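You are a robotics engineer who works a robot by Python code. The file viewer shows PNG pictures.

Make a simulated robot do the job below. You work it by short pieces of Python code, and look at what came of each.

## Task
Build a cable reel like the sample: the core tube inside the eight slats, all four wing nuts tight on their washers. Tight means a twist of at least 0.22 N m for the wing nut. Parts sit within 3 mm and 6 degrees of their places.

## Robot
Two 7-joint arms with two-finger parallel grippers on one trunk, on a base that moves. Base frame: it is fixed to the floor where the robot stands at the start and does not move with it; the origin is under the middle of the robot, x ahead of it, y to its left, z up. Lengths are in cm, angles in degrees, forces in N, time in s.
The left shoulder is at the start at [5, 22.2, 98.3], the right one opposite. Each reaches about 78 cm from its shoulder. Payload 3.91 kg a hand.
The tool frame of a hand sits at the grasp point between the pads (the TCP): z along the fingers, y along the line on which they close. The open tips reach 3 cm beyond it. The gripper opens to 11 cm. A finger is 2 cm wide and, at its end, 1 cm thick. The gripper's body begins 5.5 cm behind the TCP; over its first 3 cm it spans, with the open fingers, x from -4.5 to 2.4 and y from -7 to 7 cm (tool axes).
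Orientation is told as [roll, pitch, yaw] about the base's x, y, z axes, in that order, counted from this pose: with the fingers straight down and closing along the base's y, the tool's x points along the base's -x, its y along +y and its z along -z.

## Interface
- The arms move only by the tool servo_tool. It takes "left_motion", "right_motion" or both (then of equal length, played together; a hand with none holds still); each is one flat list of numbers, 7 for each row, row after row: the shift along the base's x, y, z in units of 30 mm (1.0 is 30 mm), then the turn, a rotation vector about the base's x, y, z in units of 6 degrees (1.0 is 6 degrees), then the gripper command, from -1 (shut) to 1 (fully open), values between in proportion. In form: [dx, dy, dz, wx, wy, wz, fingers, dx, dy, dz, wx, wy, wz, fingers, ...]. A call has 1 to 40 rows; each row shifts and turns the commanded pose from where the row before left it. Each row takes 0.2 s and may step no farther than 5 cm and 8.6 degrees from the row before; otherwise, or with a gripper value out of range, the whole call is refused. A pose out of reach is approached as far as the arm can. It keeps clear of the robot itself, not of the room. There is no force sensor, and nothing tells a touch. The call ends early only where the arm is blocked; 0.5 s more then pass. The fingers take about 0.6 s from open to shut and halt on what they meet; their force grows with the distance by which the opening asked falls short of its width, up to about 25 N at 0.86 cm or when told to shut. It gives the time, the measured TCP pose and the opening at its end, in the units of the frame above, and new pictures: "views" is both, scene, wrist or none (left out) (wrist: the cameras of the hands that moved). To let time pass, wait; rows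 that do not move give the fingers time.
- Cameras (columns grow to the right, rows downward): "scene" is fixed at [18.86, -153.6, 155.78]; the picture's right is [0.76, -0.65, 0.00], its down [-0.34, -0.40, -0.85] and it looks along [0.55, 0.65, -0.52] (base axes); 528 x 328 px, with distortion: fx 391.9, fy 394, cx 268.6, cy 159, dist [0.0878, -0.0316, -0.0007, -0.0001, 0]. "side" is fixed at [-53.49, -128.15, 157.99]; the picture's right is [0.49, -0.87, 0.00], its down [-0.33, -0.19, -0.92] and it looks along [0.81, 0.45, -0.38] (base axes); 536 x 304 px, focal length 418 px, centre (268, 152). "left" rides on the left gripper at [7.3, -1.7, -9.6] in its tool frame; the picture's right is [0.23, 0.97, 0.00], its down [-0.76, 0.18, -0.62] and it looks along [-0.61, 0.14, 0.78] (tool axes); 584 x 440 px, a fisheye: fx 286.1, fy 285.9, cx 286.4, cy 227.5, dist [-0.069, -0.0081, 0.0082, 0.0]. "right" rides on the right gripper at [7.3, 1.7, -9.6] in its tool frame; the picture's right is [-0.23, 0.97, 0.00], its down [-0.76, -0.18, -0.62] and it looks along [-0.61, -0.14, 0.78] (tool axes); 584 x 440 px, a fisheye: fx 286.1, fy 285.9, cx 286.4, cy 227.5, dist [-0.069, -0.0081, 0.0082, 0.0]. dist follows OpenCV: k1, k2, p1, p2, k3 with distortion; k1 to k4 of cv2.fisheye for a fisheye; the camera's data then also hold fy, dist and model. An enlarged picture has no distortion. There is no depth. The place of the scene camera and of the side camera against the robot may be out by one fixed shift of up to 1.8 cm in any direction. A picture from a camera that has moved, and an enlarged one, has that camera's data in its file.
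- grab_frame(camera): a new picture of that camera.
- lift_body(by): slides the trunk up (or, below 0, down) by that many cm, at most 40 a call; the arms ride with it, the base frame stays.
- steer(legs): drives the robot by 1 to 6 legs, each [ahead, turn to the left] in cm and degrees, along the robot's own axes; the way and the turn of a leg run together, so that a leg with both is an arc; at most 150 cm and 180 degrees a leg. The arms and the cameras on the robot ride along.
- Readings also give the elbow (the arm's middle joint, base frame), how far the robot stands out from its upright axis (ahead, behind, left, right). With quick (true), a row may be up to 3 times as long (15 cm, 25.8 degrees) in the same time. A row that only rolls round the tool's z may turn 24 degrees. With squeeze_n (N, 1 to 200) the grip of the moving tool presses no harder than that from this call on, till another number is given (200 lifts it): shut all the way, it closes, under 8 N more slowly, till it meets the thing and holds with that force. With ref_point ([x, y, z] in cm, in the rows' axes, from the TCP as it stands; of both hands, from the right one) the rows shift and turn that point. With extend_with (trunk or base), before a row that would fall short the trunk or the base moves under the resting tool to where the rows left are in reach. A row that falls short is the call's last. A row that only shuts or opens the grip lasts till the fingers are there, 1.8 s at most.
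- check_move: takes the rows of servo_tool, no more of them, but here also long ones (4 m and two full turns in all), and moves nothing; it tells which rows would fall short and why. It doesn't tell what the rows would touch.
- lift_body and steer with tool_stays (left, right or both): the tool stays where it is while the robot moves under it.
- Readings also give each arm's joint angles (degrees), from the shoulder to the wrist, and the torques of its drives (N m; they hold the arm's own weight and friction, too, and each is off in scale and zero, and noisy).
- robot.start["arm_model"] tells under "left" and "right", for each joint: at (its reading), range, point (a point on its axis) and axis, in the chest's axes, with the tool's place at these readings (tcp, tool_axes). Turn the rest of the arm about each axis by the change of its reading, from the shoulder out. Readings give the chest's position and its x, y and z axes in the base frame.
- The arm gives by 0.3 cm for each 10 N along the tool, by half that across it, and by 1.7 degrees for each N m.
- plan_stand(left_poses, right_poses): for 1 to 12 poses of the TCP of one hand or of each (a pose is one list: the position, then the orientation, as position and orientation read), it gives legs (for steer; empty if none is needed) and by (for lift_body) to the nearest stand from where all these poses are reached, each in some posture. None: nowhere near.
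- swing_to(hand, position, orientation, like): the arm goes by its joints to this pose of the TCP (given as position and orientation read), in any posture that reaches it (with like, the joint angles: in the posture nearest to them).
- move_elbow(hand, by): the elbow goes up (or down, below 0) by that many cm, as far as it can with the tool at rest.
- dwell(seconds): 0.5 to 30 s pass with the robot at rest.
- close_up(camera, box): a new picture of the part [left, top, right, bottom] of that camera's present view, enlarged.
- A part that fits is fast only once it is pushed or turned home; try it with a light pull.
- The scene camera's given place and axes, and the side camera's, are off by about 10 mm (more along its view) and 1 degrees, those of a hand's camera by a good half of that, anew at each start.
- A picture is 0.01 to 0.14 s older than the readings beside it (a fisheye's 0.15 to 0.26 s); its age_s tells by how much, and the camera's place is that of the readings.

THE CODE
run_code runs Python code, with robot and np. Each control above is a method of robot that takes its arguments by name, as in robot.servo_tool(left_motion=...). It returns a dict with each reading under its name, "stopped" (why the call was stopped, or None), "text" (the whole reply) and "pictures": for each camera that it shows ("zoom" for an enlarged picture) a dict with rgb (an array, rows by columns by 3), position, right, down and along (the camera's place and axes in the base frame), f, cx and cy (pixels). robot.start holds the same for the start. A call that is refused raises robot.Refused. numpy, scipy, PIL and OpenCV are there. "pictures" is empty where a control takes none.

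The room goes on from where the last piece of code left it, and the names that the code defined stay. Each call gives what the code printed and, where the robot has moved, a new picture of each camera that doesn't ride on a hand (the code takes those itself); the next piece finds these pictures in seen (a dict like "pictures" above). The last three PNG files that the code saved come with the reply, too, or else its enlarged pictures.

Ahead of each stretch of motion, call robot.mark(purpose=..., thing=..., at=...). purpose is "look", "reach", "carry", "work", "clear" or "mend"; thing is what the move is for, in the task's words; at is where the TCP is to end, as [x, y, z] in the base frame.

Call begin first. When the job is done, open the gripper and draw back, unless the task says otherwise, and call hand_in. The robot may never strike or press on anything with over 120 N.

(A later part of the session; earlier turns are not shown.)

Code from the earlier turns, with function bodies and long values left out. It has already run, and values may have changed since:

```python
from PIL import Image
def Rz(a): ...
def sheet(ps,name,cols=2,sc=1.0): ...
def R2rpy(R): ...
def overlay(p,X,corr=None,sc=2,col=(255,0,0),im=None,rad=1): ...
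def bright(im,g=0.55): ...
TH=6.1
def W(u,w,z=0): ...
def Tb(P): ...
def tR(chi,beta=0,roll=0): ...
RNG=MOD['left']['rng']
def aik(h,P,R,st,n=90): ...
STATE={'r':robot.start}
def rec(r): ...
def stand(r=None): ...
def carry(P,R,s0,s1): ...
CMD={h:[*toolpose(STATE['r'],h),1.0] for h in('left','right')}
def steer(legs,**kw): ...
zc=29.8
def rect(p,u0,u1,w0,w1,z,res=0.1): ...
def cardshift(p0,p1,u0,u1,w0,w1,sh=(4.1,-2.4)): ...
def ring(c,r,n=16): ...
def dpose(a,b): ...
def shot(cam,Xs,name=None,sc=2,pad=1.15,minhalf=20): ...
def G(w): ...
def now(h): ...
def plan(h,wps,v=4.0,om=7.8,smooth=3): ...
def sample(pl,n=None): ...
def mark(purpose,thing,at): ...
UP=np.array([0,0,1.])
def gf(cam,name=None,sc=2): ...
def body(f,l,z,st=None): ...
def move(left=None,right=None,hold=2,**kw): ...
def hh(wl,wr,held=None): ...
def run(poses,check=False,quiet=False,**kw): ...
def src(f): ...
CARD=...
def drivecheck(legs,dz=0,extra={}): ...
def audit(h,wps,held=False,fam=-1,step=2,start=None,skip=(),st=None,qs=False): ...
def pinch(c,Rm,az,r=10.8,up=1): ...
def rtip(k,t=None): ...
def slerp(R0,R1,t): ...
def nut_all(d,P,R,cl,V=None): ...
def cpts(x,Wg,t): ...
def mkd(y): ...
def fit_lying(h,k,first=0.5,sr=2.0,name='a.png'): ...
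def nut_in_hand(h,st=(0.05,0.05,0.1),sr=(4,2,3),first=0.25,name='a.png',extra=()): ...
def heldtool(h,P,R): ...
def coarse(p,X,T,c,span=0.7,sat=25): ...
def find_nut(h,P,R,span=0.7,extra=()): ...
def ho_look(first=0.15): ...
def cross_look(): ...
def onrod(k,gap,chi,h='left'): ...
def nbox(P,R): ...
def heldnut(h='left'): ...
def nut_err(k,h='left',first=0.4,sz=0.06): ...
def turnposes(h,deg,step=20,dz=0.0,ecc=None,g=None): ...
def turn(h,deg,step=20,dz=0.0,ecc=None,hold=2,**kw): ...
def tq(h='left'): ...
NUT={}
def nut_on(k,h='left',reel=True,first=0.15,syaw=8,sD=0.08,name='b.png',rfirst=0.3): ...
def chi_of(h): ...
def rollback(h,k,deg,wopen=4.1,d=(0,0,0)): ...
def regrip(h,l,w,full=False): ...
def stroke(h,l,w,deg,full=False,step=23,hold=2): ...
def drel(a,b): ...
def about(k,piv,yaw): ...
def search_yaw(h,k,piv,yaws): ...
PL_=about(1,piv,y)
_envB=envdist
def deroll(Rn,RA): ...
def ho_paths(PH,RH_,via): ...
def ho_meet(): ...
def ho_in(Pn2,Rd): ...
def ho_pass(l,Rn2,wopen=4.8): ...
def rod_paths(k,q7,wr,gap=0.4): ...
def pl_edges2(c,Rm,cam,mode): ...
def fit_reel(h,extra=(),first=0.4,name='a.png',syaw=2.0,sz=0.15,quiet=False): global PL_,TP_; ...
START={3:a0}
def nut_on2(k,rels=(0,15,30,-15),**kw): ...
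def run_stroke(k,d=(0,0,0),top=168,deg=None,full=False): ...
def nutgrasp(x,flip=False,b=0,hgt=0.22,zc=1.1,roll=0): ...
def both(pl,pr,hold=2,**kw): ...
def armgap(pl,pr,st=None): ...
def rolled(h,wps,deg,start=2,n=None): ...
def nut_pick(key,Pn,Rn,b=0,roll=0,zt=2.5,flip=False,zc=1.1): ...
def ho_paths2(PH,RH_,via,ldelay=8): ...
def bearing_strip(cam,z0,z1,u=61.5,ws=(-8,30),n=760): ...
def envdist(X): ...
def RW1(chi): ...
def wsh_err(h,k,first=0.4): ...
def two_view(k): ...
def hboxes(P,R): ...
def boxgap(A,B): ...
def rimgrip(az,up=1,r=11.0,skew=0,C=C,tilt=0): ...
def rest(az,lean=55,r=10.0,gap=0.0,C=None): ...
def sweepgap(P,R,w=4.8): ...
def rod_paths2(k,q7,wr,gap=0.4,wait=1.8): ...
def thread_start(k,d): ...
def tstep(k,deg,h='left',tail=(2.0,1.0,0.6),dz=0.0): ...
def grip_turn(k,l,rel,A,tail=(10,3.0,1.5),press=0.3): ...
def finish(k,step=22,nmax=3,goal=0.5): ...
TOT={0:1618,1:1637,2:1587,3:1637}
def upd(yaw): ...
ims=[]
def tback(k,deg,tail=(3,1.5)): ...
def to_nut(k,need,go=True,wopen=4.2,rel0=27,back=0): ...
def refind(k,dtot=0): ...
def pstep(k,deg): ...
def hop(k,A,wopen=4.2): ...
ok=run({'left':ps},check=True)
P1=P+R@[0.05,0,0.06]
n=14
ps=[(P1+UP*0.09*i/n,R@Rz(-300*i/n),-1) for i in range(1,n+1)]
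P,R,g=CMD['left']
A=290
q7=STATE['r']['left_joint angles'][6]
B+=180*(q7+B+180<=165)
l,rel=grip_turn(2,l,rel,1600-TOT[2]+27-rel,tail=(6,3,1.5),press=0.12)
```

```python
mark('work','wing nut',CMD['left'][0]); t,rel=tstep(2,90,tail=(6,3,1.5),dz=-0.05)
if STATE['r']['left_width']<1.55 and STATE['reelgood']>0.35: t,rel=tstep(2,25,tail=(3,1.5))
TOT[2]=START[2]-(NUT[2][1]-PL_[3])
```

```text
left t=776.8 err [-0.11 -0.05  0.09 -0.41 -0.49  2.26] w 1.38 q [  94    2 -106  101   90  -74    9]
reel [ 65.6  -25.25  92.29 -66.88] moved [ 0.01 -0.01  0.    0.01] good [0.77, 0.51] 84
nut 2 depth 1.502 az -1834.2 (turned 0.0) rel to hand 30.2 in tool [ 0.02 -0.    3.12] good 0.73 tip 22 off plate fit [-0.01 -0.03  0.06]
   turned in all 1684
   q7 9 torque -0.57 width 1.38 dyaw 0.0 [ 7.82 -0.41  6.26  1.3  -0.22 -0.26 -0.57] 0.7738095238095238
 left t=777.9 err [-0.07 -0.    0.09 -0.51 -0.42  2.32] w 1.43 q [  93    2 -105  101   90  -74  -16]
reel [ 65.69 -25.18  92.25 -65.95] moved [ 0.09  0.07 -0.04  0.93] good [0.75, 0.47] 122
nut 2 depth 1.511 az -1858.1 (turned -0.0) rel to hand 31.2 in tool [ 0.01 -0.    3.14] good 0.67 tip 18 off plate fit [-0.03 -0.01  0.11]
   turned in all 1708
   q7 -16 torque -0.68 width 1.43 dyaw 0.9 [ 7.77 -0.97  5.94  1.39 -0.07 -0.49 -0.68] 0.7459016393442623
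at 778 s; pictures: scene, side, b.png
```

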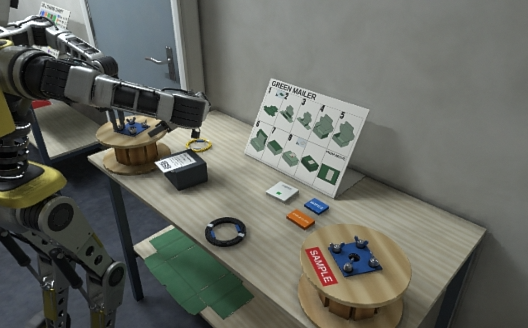

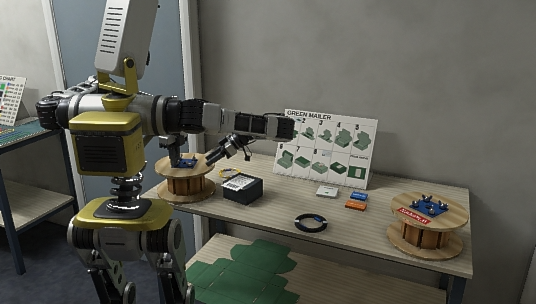

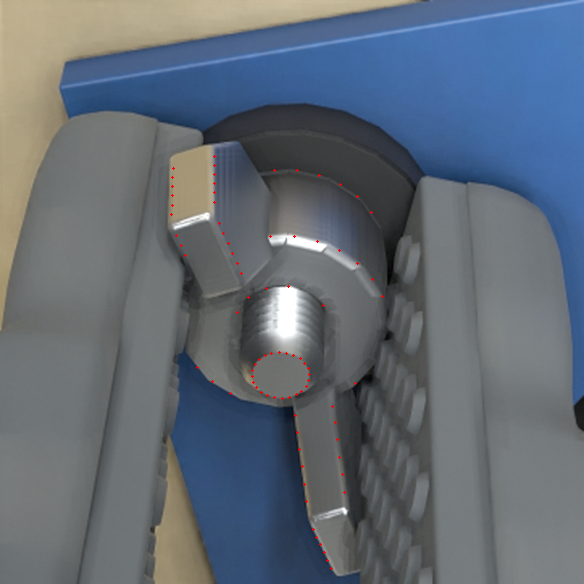

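```python
def pstep(k,deg,rel):
    P,R,g=CMD['left']; y0=PL_[3]; A=np.cumsum([(deg-4.5)/2]*2+[3,1.5]) if deg>10 else np.cumsum([deg-3,2,1]); r=run({'left':[(P,R@Rz(a),g) for a in A]}); t=tq(); w=r['left_width']
    a=chi_of('left')+np.interp(w,[1.35,1.45,1.6,2.1],[29,32,33.5,43]); a+=180*np.round((NUT[k][1]-deg/2-a)/180); NUT[k][1]=a; l,rel=nut_on2(k,rels=(0,-7,7),rfirst=0.6,first=0.25,syaw=8,sD=0.02); TOT[k]=START[k]-(NUT[k][1]-PL_[3])
    print('   torque %.2f width %.2f dyaw %.1f'%(t[6],w,PL_[3]-y0),t,round(STATE['reelgood'],2)); return t[6],rel
for i in range(7):
    T0=TOT[2]; deg=float(np.clip(45-rel,5,14)); t,rel=pstep(2,deg,rel)
    if rel>41.8 or STATE['r']['left_width']>2.08 or STATE['reelgood']<0.35: break
```

```text
left t=778.9 err [-0.17  0.03  0.02 -0.5  -0.3   2.86] w 1.68 q [  94    2 -105  101   91  -74  -29]
reel [ 65.56 -25.27  92.17 -67.16] moved [-0.13 -0.1  -0.12 -1.21] good [0.77, 0.44] 121
nut 2 depth 1.509 az -1867.4 (turned -0.0) rel to hand 35.2 in tool [-0.04  0.03  3.14] good 0.67 tip 20 off plate fit [-0.02 -0.01  0.12]
   turned in all 1717
   torque -0.74 width 1.68 dyaw -1.2 [ 7.27 -1.33  6.54  1.79 -0.1  -0.2  -0.74] 0.77
 left t=779.8 err [-0.19  0.04  0.05 -0.29 -0.26  2.52] w 1.71 q [  94    2 -105  101   91  -74  -39]
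reel [ 65.52 -25.25  92.19 -67.  ] moved [-0.03  0.02 -0.1   0.16] good [0.76, 0.42] 124
nut 2 depth 1.510 az -1876.7 (turned -0.0) rel to hand 36.0 in tool [-0.04  0.03  3.12] good 0.64 tip 19 off plate fit [-0.01  0.    0.14]
   turned in all 1726
   torque -0.76 width 1.71 dyaw 0.2 [ 7.42 -0.9   6.65  1.79 -0.07  0.01 -0.76] 0.76
 left t=780.6 err [-0.13  0.05  0.04 -0.37 -0.39  2.72] w 1.79 q [  94    2 -105  101   91  -74  -48]
reel [ 65.61 -25.2   92.23 -66.15] moved [ 0.08  0.05 -0.06  0.84] good [0.72, 0.54] 121
nut 2 depth 1.508 az -1883.7 (turned -0.2) rel to hand 37.8 in tool [-0.06  0.04  3.13] good 0.65 tip 19 off plate fit [-0.   -0.02  0.08]
   turned in all 1734
   torque -0.82 width 1.79 dyaw 0.8 [ 8.68 -0.16  7.17  1.75 -0.36 -0.19 -0.82] 0.72
 left t=781.5 err [-0.12  0.04 -0.03 -0.16 -0.23  2.78] w 1.84 q [  94    1 -105  101   91  -74  -55]
reel [ 65.6  -25.2   92.17 -65.99] moved [-0.    0.   -0.12  0.17] good [0.7, 0.5] 131
nut 2 depth 1.516 az -1889.8 (turned 0.0) rel to hand 38.8 in tool [-0.03  0.04  3.08] good 0.70 tip 19 off plate fit [0.02 0.02 0.13]
   turned in all 1740
   torque -0.88 width 1.84 dyaw 0.2 [ 8.4  -1.94  7.29  1.94 -0.34  0.41 -0.88] 0.7
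 left t=782.4 err [-0.13  0.06 -0.01 -0.26 -0.31  3.04] w 1.88 q [  94    2 -105  101   91  -74  -61]
reel [ 65.58 -25.17  92.2  -65.91] moved [-0.02  0.03 -0.09  0.07] good [0.67, 0.46] 134
nut 2 depth 1.511 az -1895.0 (turned -0.1) rel to hand 39.6 in tool [-0.04  0.04  3.09] good 0.64 tip 19 off plate fit [0.01 0.   0.1 ]
   turned in all 1745
   torque -0.87 width 1.88 dyaw 0.1 [ 7.69 -1.48  8.55  2.89  0.25  0.32 -0.87] 0.67
 left t=783.3 err [-0.11  0.    0.   -0.36 -0.07  2.71] w 1.95 q [  93    2 -105  101   91  -74  -67]
reel [ 65.56 -25.27  92.2  -66.53] moved [-0.02 -0.11 -0.09 -0.62] good [0.57, 0.5] 131
nut 2 depth 1.513 az -1899.9 (turned -0.1) rel to hand 40.4 in tool [-0.08  0.06  3.15] good 0.57 tip 17 off plate fit [-0.   -0.04  0.05]
   turned in all 1750
   torque -0.90 width 1.95 dyaw -0.6 [ 7.66 -2.28  7.62  2.55  0.09  0.18 -0.9 ] 0.57
 left t=784.0 err [-0.09  0.04 -0.01 -0.23 -0.11  3.25] w 1.98 q [  93    2 -105  101   90  -75  -71]
reel [ 65.56 -25.21  92.27 -66.85] moved [ 0.    0.07 -0.02 -0.32] good [0.47, 0.53] 131
nut 2 depth 1.520 az -1903.8 (turned 0.0) rel to hand 40.9 in tool [-0.05  0.05  3.11] good 0.61 tip 17 off plate fit [ 0.03 -0.06  0.03]
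   turned in all 1753
   torque -0.92 width 1.98 dyaw -0.3 [ 7.13 -2.4   7.73  2.93  0.06  0.31 -0.92] 0.53
at 784 s; pictures: scene, side, b.png
```

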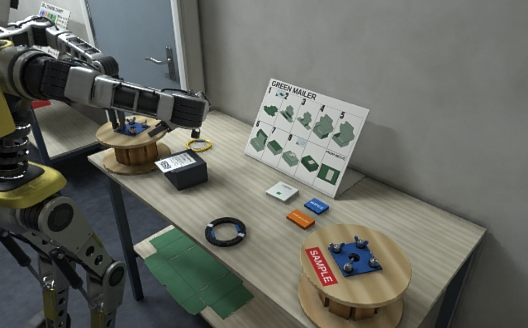

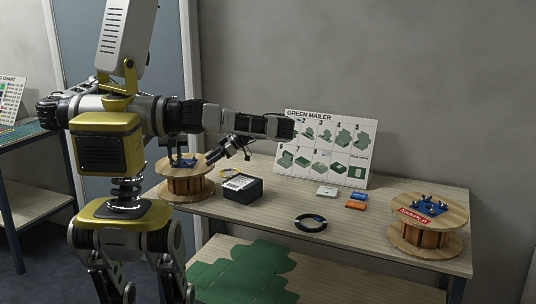

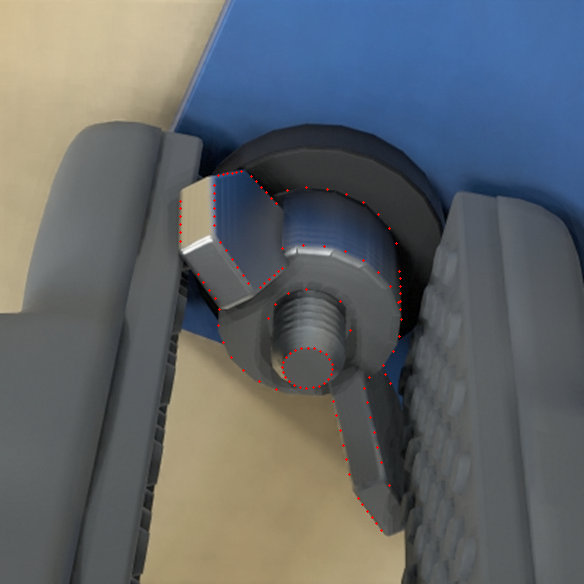

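```python
mark('work','wing nut',CMD['left'][0])
for i in range(5):
    t,rel=pstep(2,5.0 if rel<42 else 3.5,rel)
    if rel>43.3 or STATE['r']['left_width']>2.17 or STATE['reelgood']<0.3: break
```

```text
left t=784.8 err [-0.06  0.05 -0.04 -0.44 -0.18  2.98] w 2.06 q [  93    2 -105  101   90  -75  -77]
reel [ 65.63 -25.2   92.25 -66.3 ] moved [ 0.07  0.01 -0.04  0.55] good [0.67, 0.67] 113
nut 2 depth 1.521 az -1907.9 (turned 0.0) rel to hand 42.2 in tool [-0.02  0.05  3.04] good 0.67 tip 17 off plate fit [ 0.03 -0.01  0.07]
   turned in all 1758
   torque -0.96 width 2.06 dyaw 0.6 [ 8.04 -1.92  7.06  2.86 -0.01  0.25 -0.96] 0.67
 left t=785.5 err [-0.04  0.02 -0.   -0.45 -0.27  3.22] w 2.07 q [  93    2 -105  101   90  -75  -80]
reel [ 65.63 -25.27  92.25 -66.89] moved [-0.01 -0.07 -0.04 -0.59] good [0.64, 0.64] 113
nut 2 depth 1.520 az -1910.9 (turned 0.0) rel to hand 42.4 in tool [-0.04  0.05  3.08] good 0.66 tip 19 off plate fit [ 0.01 -0.02  0.08]
   turned in all 1760
   torque -0.94 width 2.07 dyaw -0.6 [ 6.91 -2.19  6.85  3.09  0.16 -0.08 -0.94] 0.64
 left t=786.3 err [-0.06  0.03 -0.06 -0.37 -0.14  3.41] w 2.08 q [  93    2 -105  101   90  -75  -83]
reel [ 65.6  -25.25  92.17 -66.82] moved [-0.03  0.01 -0.12  0.07] good [0.6, 0.6] 114
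nut 2 depth 1.522 az -1914.0 (turned -0.0) rel to hand 42.6 in tool [-0.05  0.05  3.09] good 0.61 tip 18 off plate fit [ 0.01 -0.02  0.08]
   turned in all 1764
   torque -1.01 width 2.08 dyaw 0.1 [ 7.94 -1.27  7.42  3.86  0.11 -0.04 -1.01] 0.6
 left t=787.2 err [-0.06 -0.01 -0.03 -0.16  0.01  3.18] w 2.12 q [  93    1 -105  100   90  -74  -87]
reel [ 65.61 -25.25  92.21 -66.48] moved [ 0.01 -0.   -0.08  0.34] good [0.6, 0.6] 113
nut 2 depth 1.526 az -1917.5 (turned 0.0) rel to hand 42.8 in tool [-0.06  0.05  3.12] good 0.61 tip 19 off plate fit [-0.01 -0.03  0.06]
   turned in all 1767
   torque -1.03 width 2.12 dyaw 0.3 [ 8.27 -2.52  8.02  2.96  0.12  0.18 -1.03] 0.6
 left t=787.9 err [-0.02  0.01 -0.04 -0.29 -0.2   3.2 ] w 2.11 q [  93    2 -105  100   90  -74  -90]
reel [ 65.64 -25.29  92.22 -67.17] moved [ 0.03 -0.03 -0.07 -0.69] good [0.66, 0.66] 116
nut 2 depth 1.526 az -1920.5 (turned 0.0) rel to hand 43.3 in tool [-0.02  0.04  3.06] good 0.66 tip 20 off plate fit [ 0.01 -0.    0.09]
   turned in all 1770
   torque -1.00 width 2.11 dyaw -0.7 [ 7.92 -1.98  8.    3.55 -0.03  0.31 -1.  ] 0.66
at 788 s; pictures: scene, side, b.png
```

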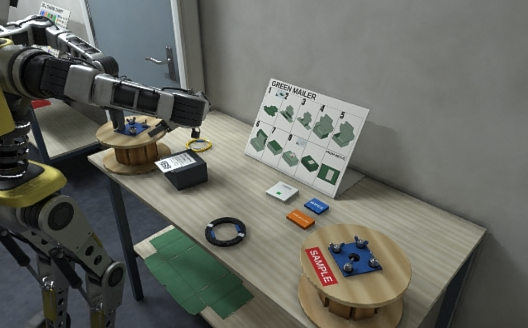

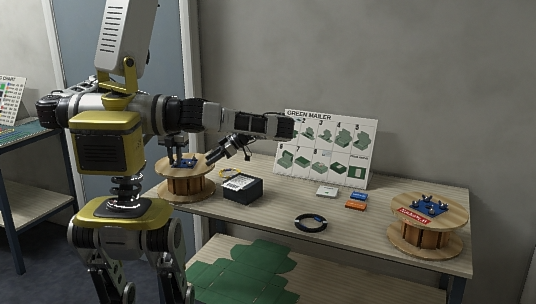

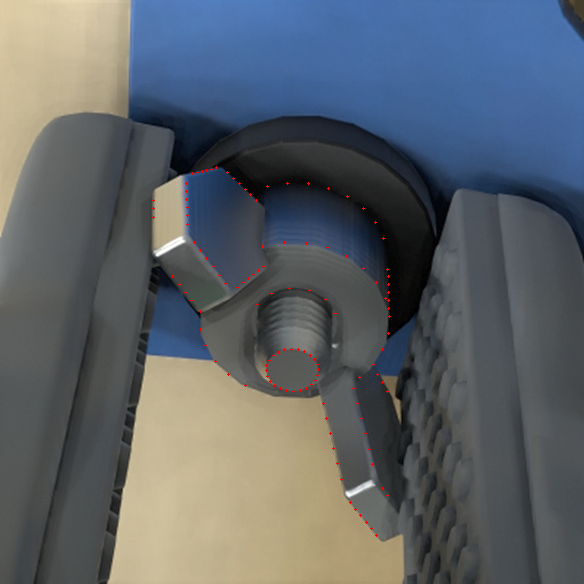

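```python
for i in range(4):
    T0=TOT[2]; t,rel=pstep(2,3.6,rel)
    if rel>44.8 or STATE['r']['left_width']>2.24 or STATE['reelgood']<0.3 or t>-0.8: break
```

```text
left t=788.8 err [-0.11 -0.07 -0.05 -0.24 -0.24  3.35] w 2.18 q [  93    2 -105  101   90  -74  -94]
reel [ 65.57 -25.29  92.2  -66.3 ] moved [-0.07  0.   -0.09  0.87] good [0.67, 0.67] 115
nut 2 depth 1.525 az -1923.1 (turned -0.0) rel to hand 44.2 in tool [-0.04  0.03  3.1 ] good 0.60 tip 19 off plate fit [-0.   -0.01  0.07]
   turned in all 1773
   torque -1.04 width 2.18 dyaw 0.9 [ 7.55 -2.1   7.73  4.27  0.33  0.2  -1.04] 0.67
 left t=789.7 err [-0.09 -0.08 -0.06 -0.27 -0.04  3.03] w 2.19 q [  93    1 -105  100   90  -74  -98]
reel [ 65.59 -25.29  92.19 -66.2 ] moved [ 0.02  0.   -0.1   0.1 ] good [0.7, 0.7] 117
nut 2 depth 1.526 az -1926.8 (turned -0.0) rel to hand 44.4 in tool [-0.04  0.03  3.11] good 0.60 tip 18 off plate fit [-0.01 -0.01  0.05]
   turned in all 1777
   torque -1.08 width 2.19 dyaw 0.1 [ 7.84 -1.39  6.92  2.94 -0.2   0.21 -1.08] 0.7
 left t=790.6 err [-0.02  0.01 -0.03 -0.33 -0.14  3.4 ] w 2.33 q [  92    2 -105  100   90  -74 -101]
reel [ 65.65 -25.25  92.22 -66.51] moved [ 0.05  0.04 -0.07 -0.3 ] good [0.71, 0.71] 122
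nut 2 depth 1.527 az -1929.2 (turned -0.0) rel to hand 45.2 in tool [-0.04  0.04  3.09] good 0.61 tip 19 off plate fit [-0.   -0.    0.07]
   turned in all 1779
   torque -1.16 width 2.33 dyaw -0.3 [ 8.16 -1.15  7.8   2.7  -0.24 -0.06 -1.16] 0.71
at 791 s; pictures: scene, side, b.png
```

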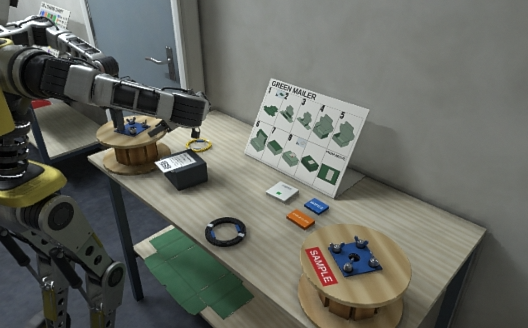

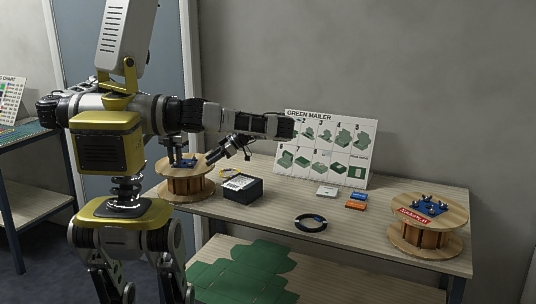

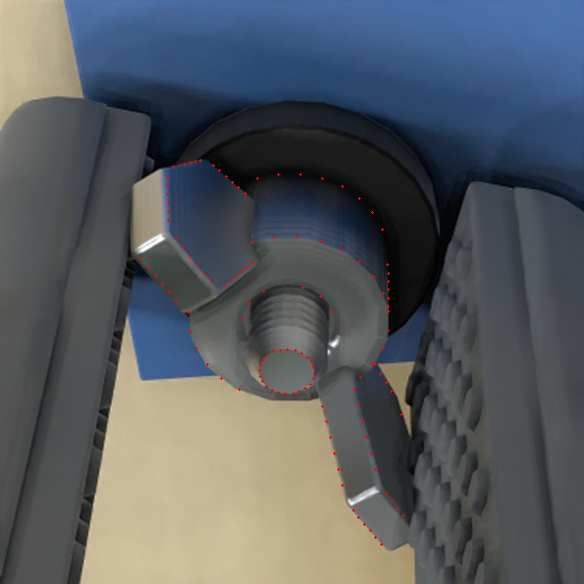

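```python
P,R,g=CMD['left']; run({'left':[(P,R@Rz(0.8),g),(P,R@Rz(1.4),g)]}); print(tq())
for i in range(2):
    r=rec(robot.dwell(seconds=1.5)); print(tq(),r['left_width'],dpose(now('left'),CMD['left']).round(2))
y0=PL_[3]; l,rel=nut_on2(2,rels=(0,-6),rfirst=0.6,first=0.25,syaw=8,sD=0.02); print(PL_[3]-y0)
```

```text
left t=791.2 err [-0.03 -0.02 -0.03 -0.27  0.13  3.87] w 2.4 q [  92    2 -105  100   90  -75 -102]
[ 7.92 -1.76  7.15  3.1  -0.23  0.17 -1.21]
[ 7.89 -2.08  7.11  3.02 -0.14  0.14 -1.17] 2.44 [-0.02 -0.01 -0.03 -0.3   0.01  3.67]
[ 7.94 -1.72  6.76  3.01 -0.11  0.24 -1.21] 2.44 [-0.01  0.02 -0.06 -0.23 -0.02  3.59]
reel [ 65.66 -25.18  92.18 -65.8 ] moved [ 0.01  0.07 -0.11  0.7 ] good [0.68, 0.68] 120
nut 2 depth 1.529 az -1928.4 (turned 0.0) rel to hand 47.3 in tool [-0.05  0.05  3.09] good 0.55 tip 19 off plate fit [-0.   -0.01  0.08]
   turned in all 1779
0.7014984186436379
at 794 s; pictures: scene, side, b.png
```

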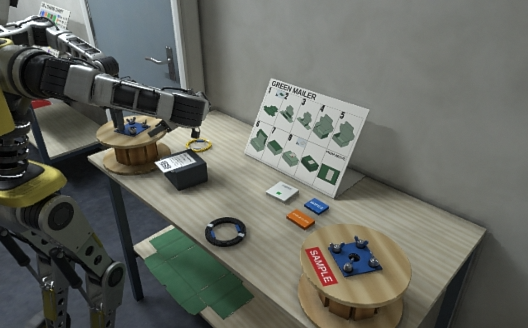

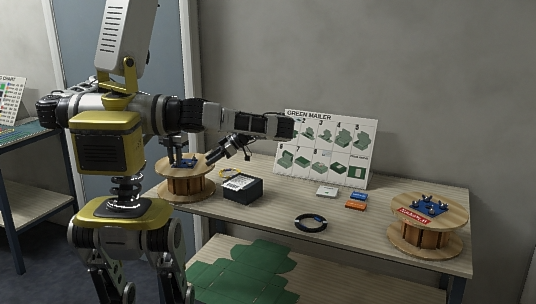

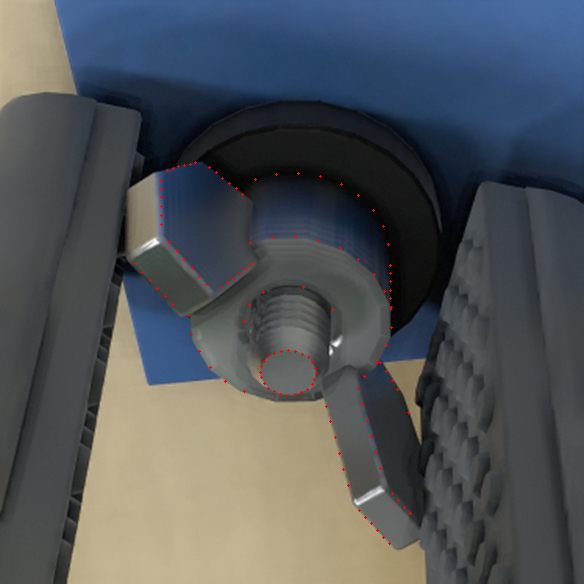

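```python
TOT[2]=1779; PL_[3]=-66.2; upd(-66.2)
P,R,g=CMD['left']; Pm,Rm=now('left'); chi0=np.degrees(np.arctan2(R[1,0],R[0,0])); A=(PL_[3]-chi0)%90; print('roll',A)
P1=np.r_[PL_[:2],Pm[2]-0.70+0.35]; R1=tR(chi0+A); g0=G(4.4); g1=G(10.3)
wl=[(P+UP*2.6,None,g0,2.0),(P1+UP*3.1,R1,g1,1.6),(P1,R1,g1,1.3)]
Pc,Rc,gr=CMD['right']; out=-Rc[:,2]*[1,1,0]; out/=np.linalg.norm(out)
wr=[(Pc+UP*2.8,None,None,1.5),(Pc+UP*10+out*7,None,None,3)]
old=CMD['left']; CMD['left']=[P,R,g0]; pl_=sample(plan('left',wl)); CMD['left']=old; pl_=[(P,R,g0),(P,R,g0)]+pl_; pr_=[(Pc,Rc,gr)]*2+sample(plan('right',wr))
n=max(len(pl_),len(pr_))+2; pl_+=[pl_[-1]]*(n-len(pl_)); pr_+=[pr_[-1]]*(n-len(pr_)); armgap(pl_,pr_)
for p in pl_: print((p[0]-P).round(1),round((p[2]+1)*5.5,1),end=' | ')
print(run({'left':pl_,'right':pr_},check=True))
```

```text
roll 23.002648647151233
arm-arm [9.0, 9.1, 8.0, 7.2, 7.7, 8.2, 8.2]
[0. 0. 0.] 4.4 | [0. 0. 0.] 4.4 | [0.  0.  0.6] 4.4 | [ 0.3 -0.1  1.5] 4.8 | [ 0.9 -0.4  2.4] 5.8 | [ 2.  -0.8  2.6] 7.5 | [ 3.  -1.2  2.5] 9.1 | [ 3.7 -1.4  1.8] 10.0 | [ 3.9 -1.5  0.8] 10.3 | [ 3.9 -1.5 -0. ] 10.3 | [ 3.9 -1.5 -0.4] 10.3 | [ 3.9 -1.5 -0.4] 10.3 | [ 3.9 -1.5 -0.4] 10.3 | 13 rows: every row is in reach
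True
at 794 s; pictures: scene, side
```

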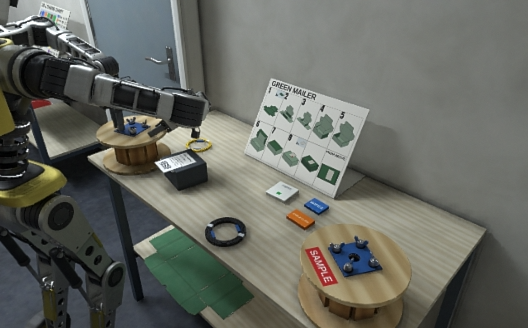

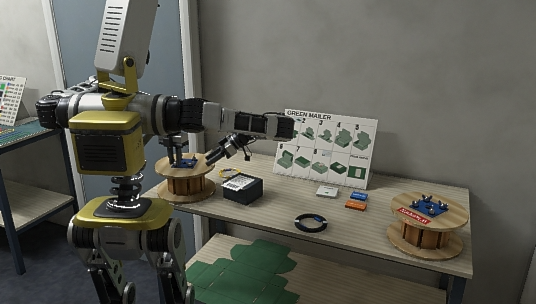

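```python
mark('mend','cable reel',P1); run({'left':pl_,'right':pr_})
PL_[2]=92.27; fit_reel('left',first=0.4,name='a.png'); P,R=now('left'); print(R.T@(PL_[:3]-P),(PL_[3]-chi_of('left')+45)%90-45,STATE['reelgood'])
```

```text
left t=797.7 err [-0.2  -0.08  0.11 -0.41  0.29  0.5 ] w 10.33 q [  92   -4 -104   89   93  -75  -88]
 right t=797.7 err [ 0.17 -0.02  0.07  0.18 -0.14 -0.17] w 4.76 q [ 64  75 -72  95 137 -81 -91]
reel [ 65.72 -25.42  92.37 -64.91] moved [ 0.06 -0.24  0.1   1.29] good [0.72, 0.49] 146
[0.192 0.239 3.049] 0.7914699871081012 0.7191780821917808
at 798 s; pictures: scene, side, a.png
```

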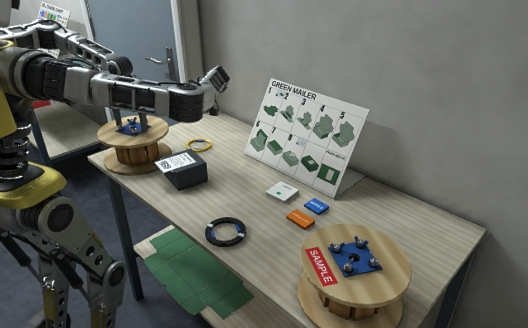

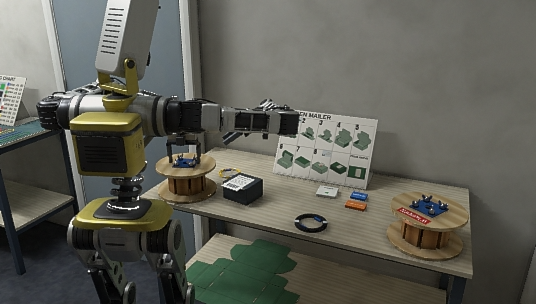

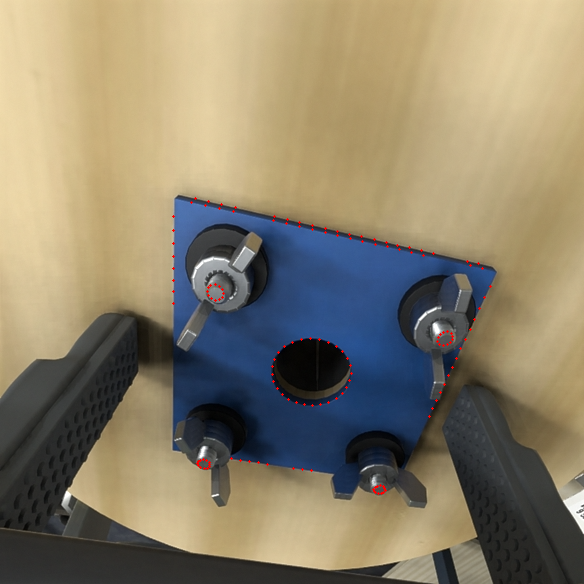

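```python
P,R,g=CMD['left']; P1=P+R@[0.1,0.18,0.33]; A=6.3-(-65.5); sh=np.r_[np.array([67.05,-25.2])-PL_[:2],0]; mark('mend','cable reel',P1+sh)
run({'left':[(P*0.4+P1*0.6,R,G(9.9)),(P1,R,G(9.4)),(P1,R,-1)]}); w=STATE['r']['left_width']; assert 8.4<w<9.0,w
n=11; s_=np.array([0.04,0.12,0.23,0.34,0.45,0.56,0.67,0.78,0.89,0.97,1.0]); ps=[(P1+sh*s,Rz(A*s)@R,-1) for s in s_]
run({'left':ps+[ps[-1]]*2}); print(tq())
PL_[:]=[67.05,-25.2,92.3,6.3]; upd(6.3); fit_reel('left',first=0.6,name='a.png'); print(STATE['reelgood'],Tb(PL_[:3]).round(1))
```

```text
left t=799.0 err [-0.14 -0.09  0.15 -0.56  0.17  0.43] w 8.76 q [  92   -4 -105   89   93  -75  -89]
 left t=801.7 err [-0.07  0.01 -0.09 -0.3  -0.05 -0.  ] w 8.83 q [  91   -5 -106   85   93  -74  -20]
[ 9.37  0.99  7.05  0.22  0.05 -0.06  0.33]
reel [ 67.1  -25.06  92.19   2.4 ] moved [ 0.05  0.14 -0.11 -3.9 ] good [0.71, 0.4] 141
0.7092198581560284 [ 13.6 -14.4  92.2]
at 802 s; pictures: scene, side, a.png
```

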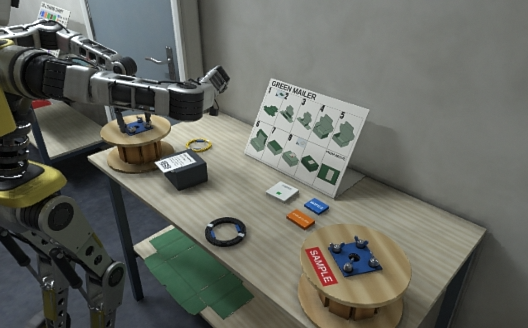

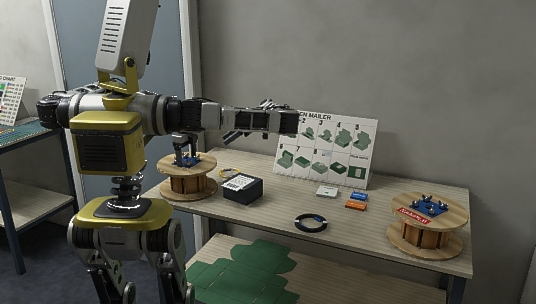

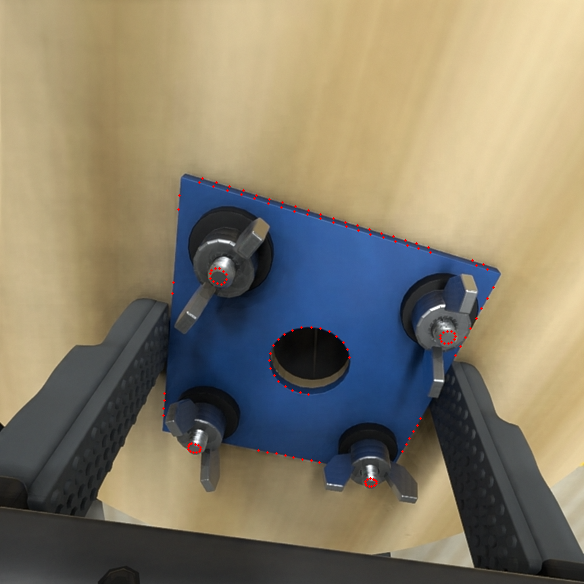

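```python
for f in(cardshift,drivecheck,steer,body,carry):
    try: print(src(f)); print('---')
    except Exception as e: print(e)
print(list(robot.start['pictures'].keys())); PSTART=robot.start['pictures']['scene']
print({k:v for k,v in STATE['r'].items() if 'stand' in k or 'trunk' in k or 'base' in k or 'out' in k or 'chest' in k})
p=gf('scene'); a=PSTART['rgb'][200:328,110:290]; b=p['rgb'][200:328,110:290]
Image.fromarray(np.concatenate([a,b],1)).resize((1440,512),Image.LANCZOS).save('b.png')
```

```text
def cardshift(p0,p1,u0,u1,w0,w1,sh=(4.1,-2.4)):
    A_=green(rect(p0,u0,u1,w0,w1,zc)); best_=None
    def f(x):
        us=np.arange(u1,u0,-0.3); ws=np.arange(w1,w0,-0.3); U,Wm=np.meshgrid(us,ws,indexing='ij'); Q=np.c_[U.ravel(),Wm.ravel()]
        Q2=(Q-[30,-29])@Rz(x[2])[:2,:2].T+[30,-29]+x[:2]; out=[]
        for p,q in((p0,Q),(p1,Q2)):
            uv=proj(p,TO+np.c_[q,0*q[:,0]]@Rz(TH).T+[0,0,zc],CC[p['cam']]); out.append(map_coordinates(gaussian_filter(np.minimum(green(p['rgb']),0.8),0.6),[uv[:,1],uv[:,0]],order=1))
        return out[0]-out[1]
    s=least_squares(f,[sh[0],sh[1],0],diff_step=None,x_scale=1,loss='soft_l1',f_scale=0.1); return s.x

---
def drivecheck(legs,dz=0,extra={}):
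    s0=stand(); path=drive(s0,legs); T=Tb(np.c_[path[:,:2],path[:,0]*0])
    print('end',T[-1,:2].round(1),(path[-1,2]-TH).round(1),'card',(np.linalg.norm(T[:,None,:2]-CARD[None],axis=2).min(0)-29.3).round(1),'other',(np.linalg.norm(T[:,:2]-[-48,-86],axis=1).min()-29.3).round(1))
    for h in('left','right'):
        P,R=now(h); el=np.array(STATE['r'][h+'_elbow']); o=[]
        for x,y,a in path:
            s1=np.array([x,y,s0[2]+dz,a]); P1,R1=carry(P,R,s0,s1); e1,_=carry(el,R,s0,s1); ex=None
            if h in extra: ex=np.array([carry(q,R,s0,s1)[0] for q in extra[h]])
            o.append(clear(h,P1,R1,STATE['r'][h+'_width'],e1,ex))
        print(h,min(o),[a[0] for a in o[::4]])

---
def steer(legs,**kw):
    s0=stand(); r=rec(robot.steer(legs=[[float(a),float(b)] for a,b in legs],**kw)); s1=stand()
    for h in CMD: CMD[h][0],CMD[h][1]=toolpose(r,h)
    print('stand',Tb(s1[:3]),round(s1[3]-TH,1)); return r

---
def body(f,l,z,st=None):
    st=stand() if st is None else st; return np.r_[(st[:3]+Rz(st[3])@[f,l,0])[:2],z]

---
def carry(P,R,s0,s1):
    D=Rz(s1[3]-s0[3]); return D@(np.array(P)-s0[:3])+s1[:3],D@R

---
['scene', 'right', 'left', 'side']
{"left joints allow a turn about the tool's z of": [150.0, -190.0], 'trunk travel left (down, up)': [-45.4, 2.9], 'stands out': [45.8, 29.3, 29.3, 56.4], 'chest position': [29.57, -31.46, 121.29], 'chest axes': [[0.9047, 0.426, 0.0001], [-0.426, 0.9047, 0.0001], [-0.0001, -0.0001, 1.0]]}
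at 802 s; pictures: b.png
```

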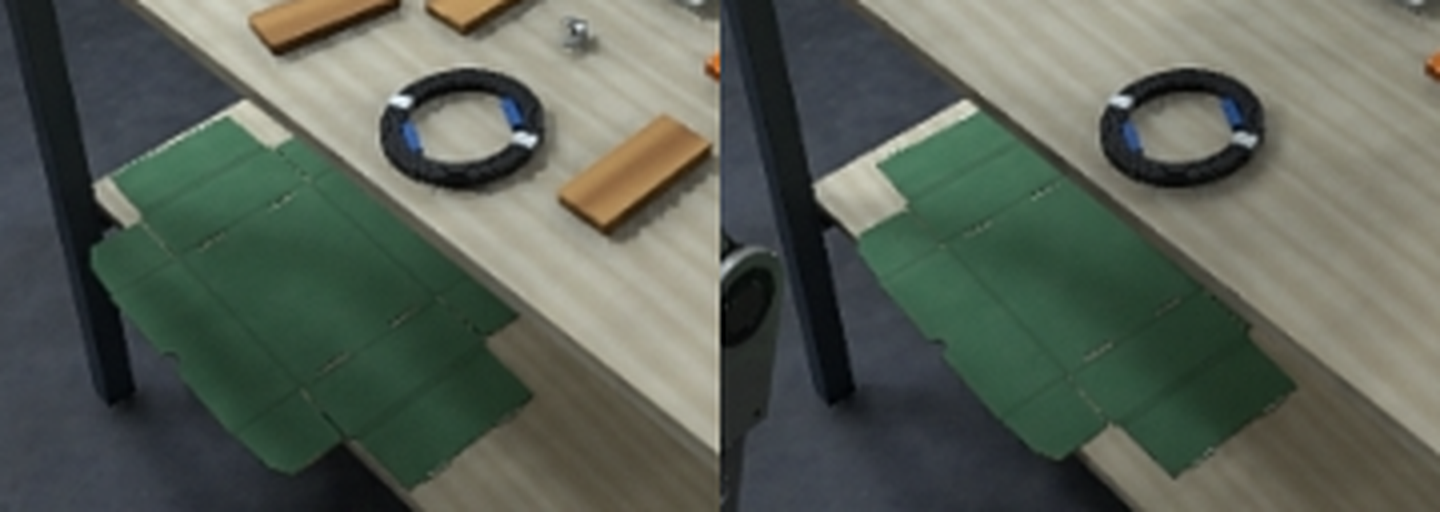

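```python
p=gf('scene'); print('shift',cardshift(PSTART,p,-2,21,-62,1).round(2),'zc',zc,'CARD',np.round(CARD,1).tolist())
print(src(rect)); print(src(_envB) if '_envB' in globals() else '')
ims=[]
for cam in('scene','side'):
    q=shot(cam,np.array([W(u,w,zc) for u in(0,22) for w in(-56,-8)]),minhalf=30); ims.append(bright(q['rgb'],.7))
sheet(ims,'a.png',cols=1)
def pinch(u,w,az=0,up=1,z=None):
    b=np.radians(az+TH); zz=np.array([np.cos(b),np.sin(b),0]); y=UP*up; return W(u,w,zc if z is None else z),np.c_[np.cross(y,zz),y,zz]
for up in(1,-1):
    P,R=pinch(4.5,-32,0,up); print(up,robot.plan_stand(right_poses=[[*map(float,P),*map(float,R2rpy(R))],[*map(float,W(0.5,-30,zc)),*map(float,R2rpy(R))]])['text'][:400])
```

```text
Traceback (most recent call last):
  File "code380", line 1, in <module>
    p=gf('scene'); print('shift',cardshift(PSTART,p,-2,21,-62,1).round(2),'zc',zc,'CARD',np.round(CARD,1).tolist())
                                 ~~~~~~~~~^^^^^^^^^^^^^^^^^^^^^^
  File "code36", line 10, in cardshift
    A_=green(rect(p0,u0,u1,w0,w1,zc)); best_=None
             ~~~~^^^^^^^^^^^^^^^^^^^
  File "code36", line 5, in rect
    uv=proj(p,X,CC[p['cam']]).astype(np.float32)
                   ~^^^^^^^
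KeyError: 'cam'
at 802 s; pictures: none, as the robot has not moved
```

```python
PSTART=dict(robot.start['pictures']['scene'],cam='scene')
p=gf('scene'); print('shift',cardshift(PSTART,p,-2,21,-62,1).round(2),'zc',zc,'CARD',np.round(CARD,1).tolist())
ims=[]
for cam in('scene','side'):
    q=shot(cam,np.array([W(u,w,zc) for u in(0,22) for w in(-56,-8)]),minhalf=30); ims.append(bright(q['rgb'],.7))
sheet(ims,'a.png',cols=1)
def pinch(u,w,az=0,up=1,z=None):
    b=np.radians(az+TH); zz=np.array([np.cos(b),np.sin(b),0]); y=UP*up; return W(u,w,zc if z is None else z),np.c_[np.cross(y,zz),y,zz]
for up in(1,-1):
    P,R=pinch(4.5,-32,0,up); print(up,robot.plan_stand(right_poses=[[*map(float,P),*map(float,R2rpy(R))],[*map(float,W(0.5,-30,zc)),*map(float,R2rpy(R))]])['text'][:400])
print({k:round(float(v[0]),1) for k,v in envdist(W(2,-32,zc)[None]).items()})
```

```text
shift [ 4.25 -2.79 -1.  ] zc 29.8 CARD [[6.0, -19.0], [5.3, -30.0], [4.6, -36.0], [4.6, -43.0], [4.6, -48.0], [4.6, -52.0], [8.1, -60.0], [8.1, -65.0], [8.1, -70.0], [8.1, -75.0], [4.0, -1.0], [4.0, -5.0]]
1 legs: [[0.0, -45.0], [-21.21, 0.0], [0.0, 60.0]]
by: -40.0
-1 legs: [[0.0, -45.0], [-21.21, 0.0], [0.0, 45.0]]
by: -40.0
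{'rods': 62.1, 'box': 51.1, 'table': 1.0, 'wall': 59.4, 'sign': 64.7, 'sample': 81.3, 'small': 65.2, 'coil': 58.4, 'top': 51.0, 'rwall': 119.0, 'door': 59.2, 'ycoil': 56.4}
at 802 s; pictures: scene, side, a.png
```

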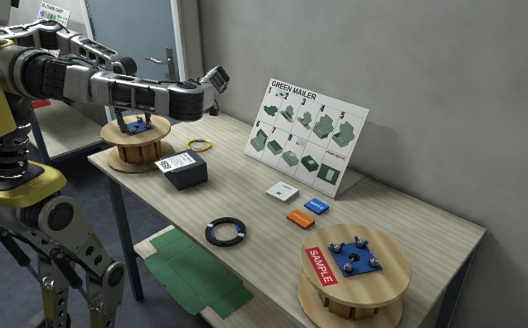

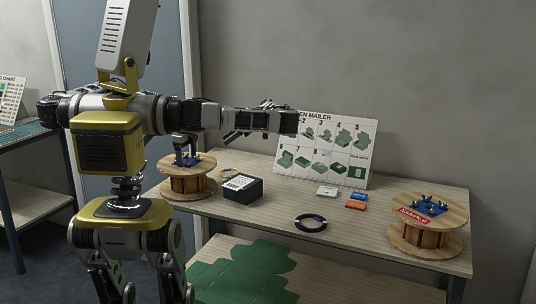

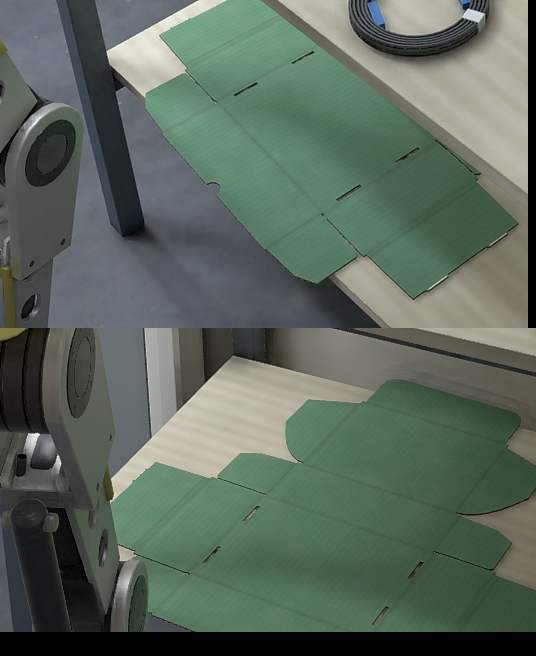

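```python
st=stand(); s1=st.copy(); s1[:2]-=22*np.array([np.cos(np.radians(st[3])),np.sin(np.radians(st[3]))]); s2=s1-[0,0,40,0]; print(Tb(s1[:3]).round(1))
for az in(0,10):
  for up in(1,-1):
    for u,w in((-8,-43.5),(4.2,-42),(0,-39.3)):
        P,R=pinch(u,w,az,up); o=aik('right',P,R,s2); s=''
        if o is not None:
            Q,m,el,wr_=o
            for fam in(-1,1):
                ok=(m>0)&(np.sign(Q[:,5])==fam)&(Q[:,1]<110)
                if ok.any():
                    i=np.argmax(np.where(ok,np.minimum(m,25)+0.1*Q[:,1],-9)); s+=' | fam %d m %d q %s el %s'%(fam,m[i],Q[i].round().astype(int),(Rz(-s2[3])@(el[i]-s2[:3])).round().astype(int))
        print(az,up,u,s)
print(RNG.T)
P,R,g=CMD['left']; PLf=body(33,18,108); wl=[(P+UP*0.3,None,G(10.4),0.15),(P+UP*6,None,None,2.5),(PLf,None,G(8))]; audit('left',wl,qs=True); hh(wl,None); move(left=wl,check=True)
X=np.array([s1[:3]*[1,1,0]+29.3*np.array([np.cos(a),np.sin(a),0]) for a in np.linspace(0,2*np.pi,60)])
ims=[overlay(p,X,None,2) for p in(gf('side'),)]; sheet(ims,'a.png',cols=1)
```

```text
[-45.1 -24.  121.3]
0 1 -8  | fam -1 m 26 q [   0   33  -77   64  -79  -89 -122] el [  5 -37 -26] | fam 1 m 26 q [  0  33 -77  64 101  89  58] el [  5 -37 -26]
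0 1 4.2  | fam -1 m 34 q [  20   30  -92   50  -64  -81 -116] el [ 14 -35 -25] | fam 1 m 34 q [ 20  30 -92  50 116  81  64] el [ 14 -35 -25]
0 1 0  | fam -1 m 28 q [  17   28  -92   56  -64  -86 -121] el [ 13 -35 -26] | fam 1 m 28 q [ 17  28 -92  56 116  86  59] el [ 13 -35 -26]
0 -1 -8  | fam -1 m 26 q [  0  33 -77  64 -79 -89  58] el [  5 -37 -26] | fam 1 m 26 q [   0   33  -77   64  101   89 -122] el [  5 -37 -26]
0 -1 4.2  | fam -1 m 34 q [ 20  30 -92  50 -64 -81  64] el [ 14 -35 -25] | fam 1 m 34 q [  20   30  -92   50  116   81 -116] el [ 14 -35 -25]
0 -1 0  | fam -1 m 28 q [ 17  28 -92  56 -64 -86  59] el [ 13 -35 -26] | fam 1 m 28 q [  17   28  -92   56  116   86 -121] el [ 13 -35 -26]
10 1 -8  | fam -1 m 25 q [   6   37  -91   63  -79  -89 -117] el [  8 -38 -25] | fam 1 m 25 q [  6  37 -91  63 101  89  63] el [  8 -38 -25]
10 1 4.2  | fam -1 m 38 q [  19   33  -92   50  -74  -76 -110] el [ 13 -37 -25] | fam 1 m 38 q [ 19  33 -92  50 106  76  70] el [ 13 -37 -25]
10 1 0  | fam -1 m 33 q [  16   32  -92   57  -74  -81 -117] el [ 12 -36 -25] | fam 1 m 33 q [ 16  32 -92  57 106  81  63] el [ 12 -36 -25]
10 -1 -8  | fam -1 m 25 q [  6  37 -91  63 -79 -89  63] el [  8 -38 -25] | fam 1 m 25 q [   6   37  -91   63  101   89 -117] el [  8 -38 -25]
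10 -1 4.2  | fam -1 m 38 q [ 19  33 -92  50 -74 -76  70] el [ 13 -37 -25] | fam 1 m 38 q [  19   33  -92   50  106   76 -110] el [ 13 -37 -25]
10 -1 0  | fam -1 m 33 q [ 16  32 -92  57 -74 -81  63] el [ 12 -36 -25] | fam 1 m 33 q [  16   32  -92   57  106   81 -117] el [ 12 -36 -25]
[[ -66.  -23. -147.    2. -164. -115. -172.]
 [ 170.  147.  147.  144.  164.  115.  172.]]
left 19/-2.6ro[ 82 -85 -21] 19/-1.7ro[ 83 -86 -20] 21/2.0ro[ 82 -93 -20] 17/4.8[ 84 -98 -18] 13/8.5[  87 -102  -19] 12/13.0[  92 -103  -24] 13/18.0[  97 -101  -31] 13/19.1[  98 -101  -33]
hand-hand [7.6, 7.6, 9.1, 14.9, 22.5, 30.2, 36.6]
16 rows: every row is in reach
at 802 s; pictures: scene, side, a.png
```

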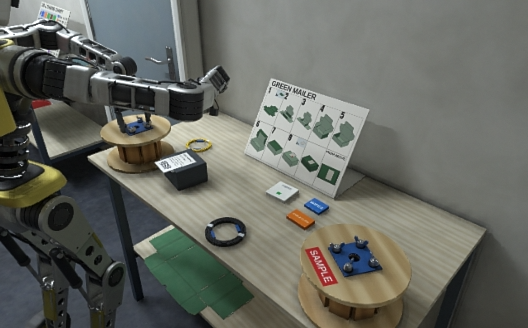

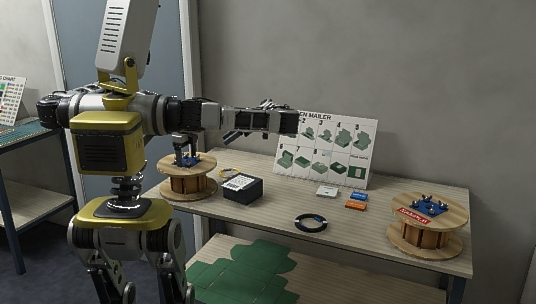

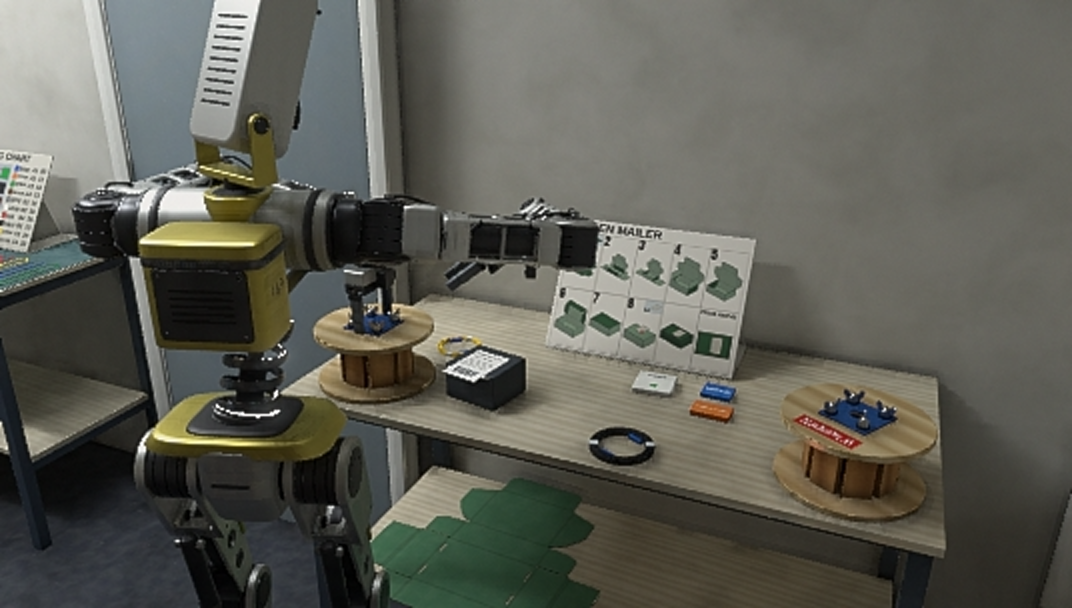

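```python
P,R,g=CMD['left']; mark('clear','cable reel',PLf); g1=G(10.4)
old=CMD['left']; CMD['left']=[P,R,g1]; ps=sample(plan('left',[(P+UP*7,None,None,2.5),(PLf,None,G(8))])); CMD['left']=old
run({'left':[(P,R,g1)]+ps+[ps[-1]]}); drivecheck([[-22,0]])
ims=[]
for cam in('scene','side'):
    q=shot(cam,np.r_[ring(PL_[:3]+UP*3,13),ring(PL_[:3]-UP*12.5,13)],minhalf=20); ims.append(q['rgb'])
sheet(ims,'a.png',cols=1); Image.fromarray(gf('right')['rgb']).save('b.png')
```

```text
left t=805.3 err [-0.15  0.21 -0.06 -0.56 -0.36  0.49] w 8.01 q [110  55 -99 129 103 -88 -36]
end [-45.2 -23.9] 19.1 card [ 2.8  4.6  6.6 10.7 14.1 17.  25.4 29.4 33.5 37.8  4.9  3.2] other 32.9
left (19.3, 'top') [19.3, 20.3, 22.7]
right (9.3, 'top') [9.4, 9.6, 11.5]
at 805 s; pictures: scene, side, a.png, b.png
```

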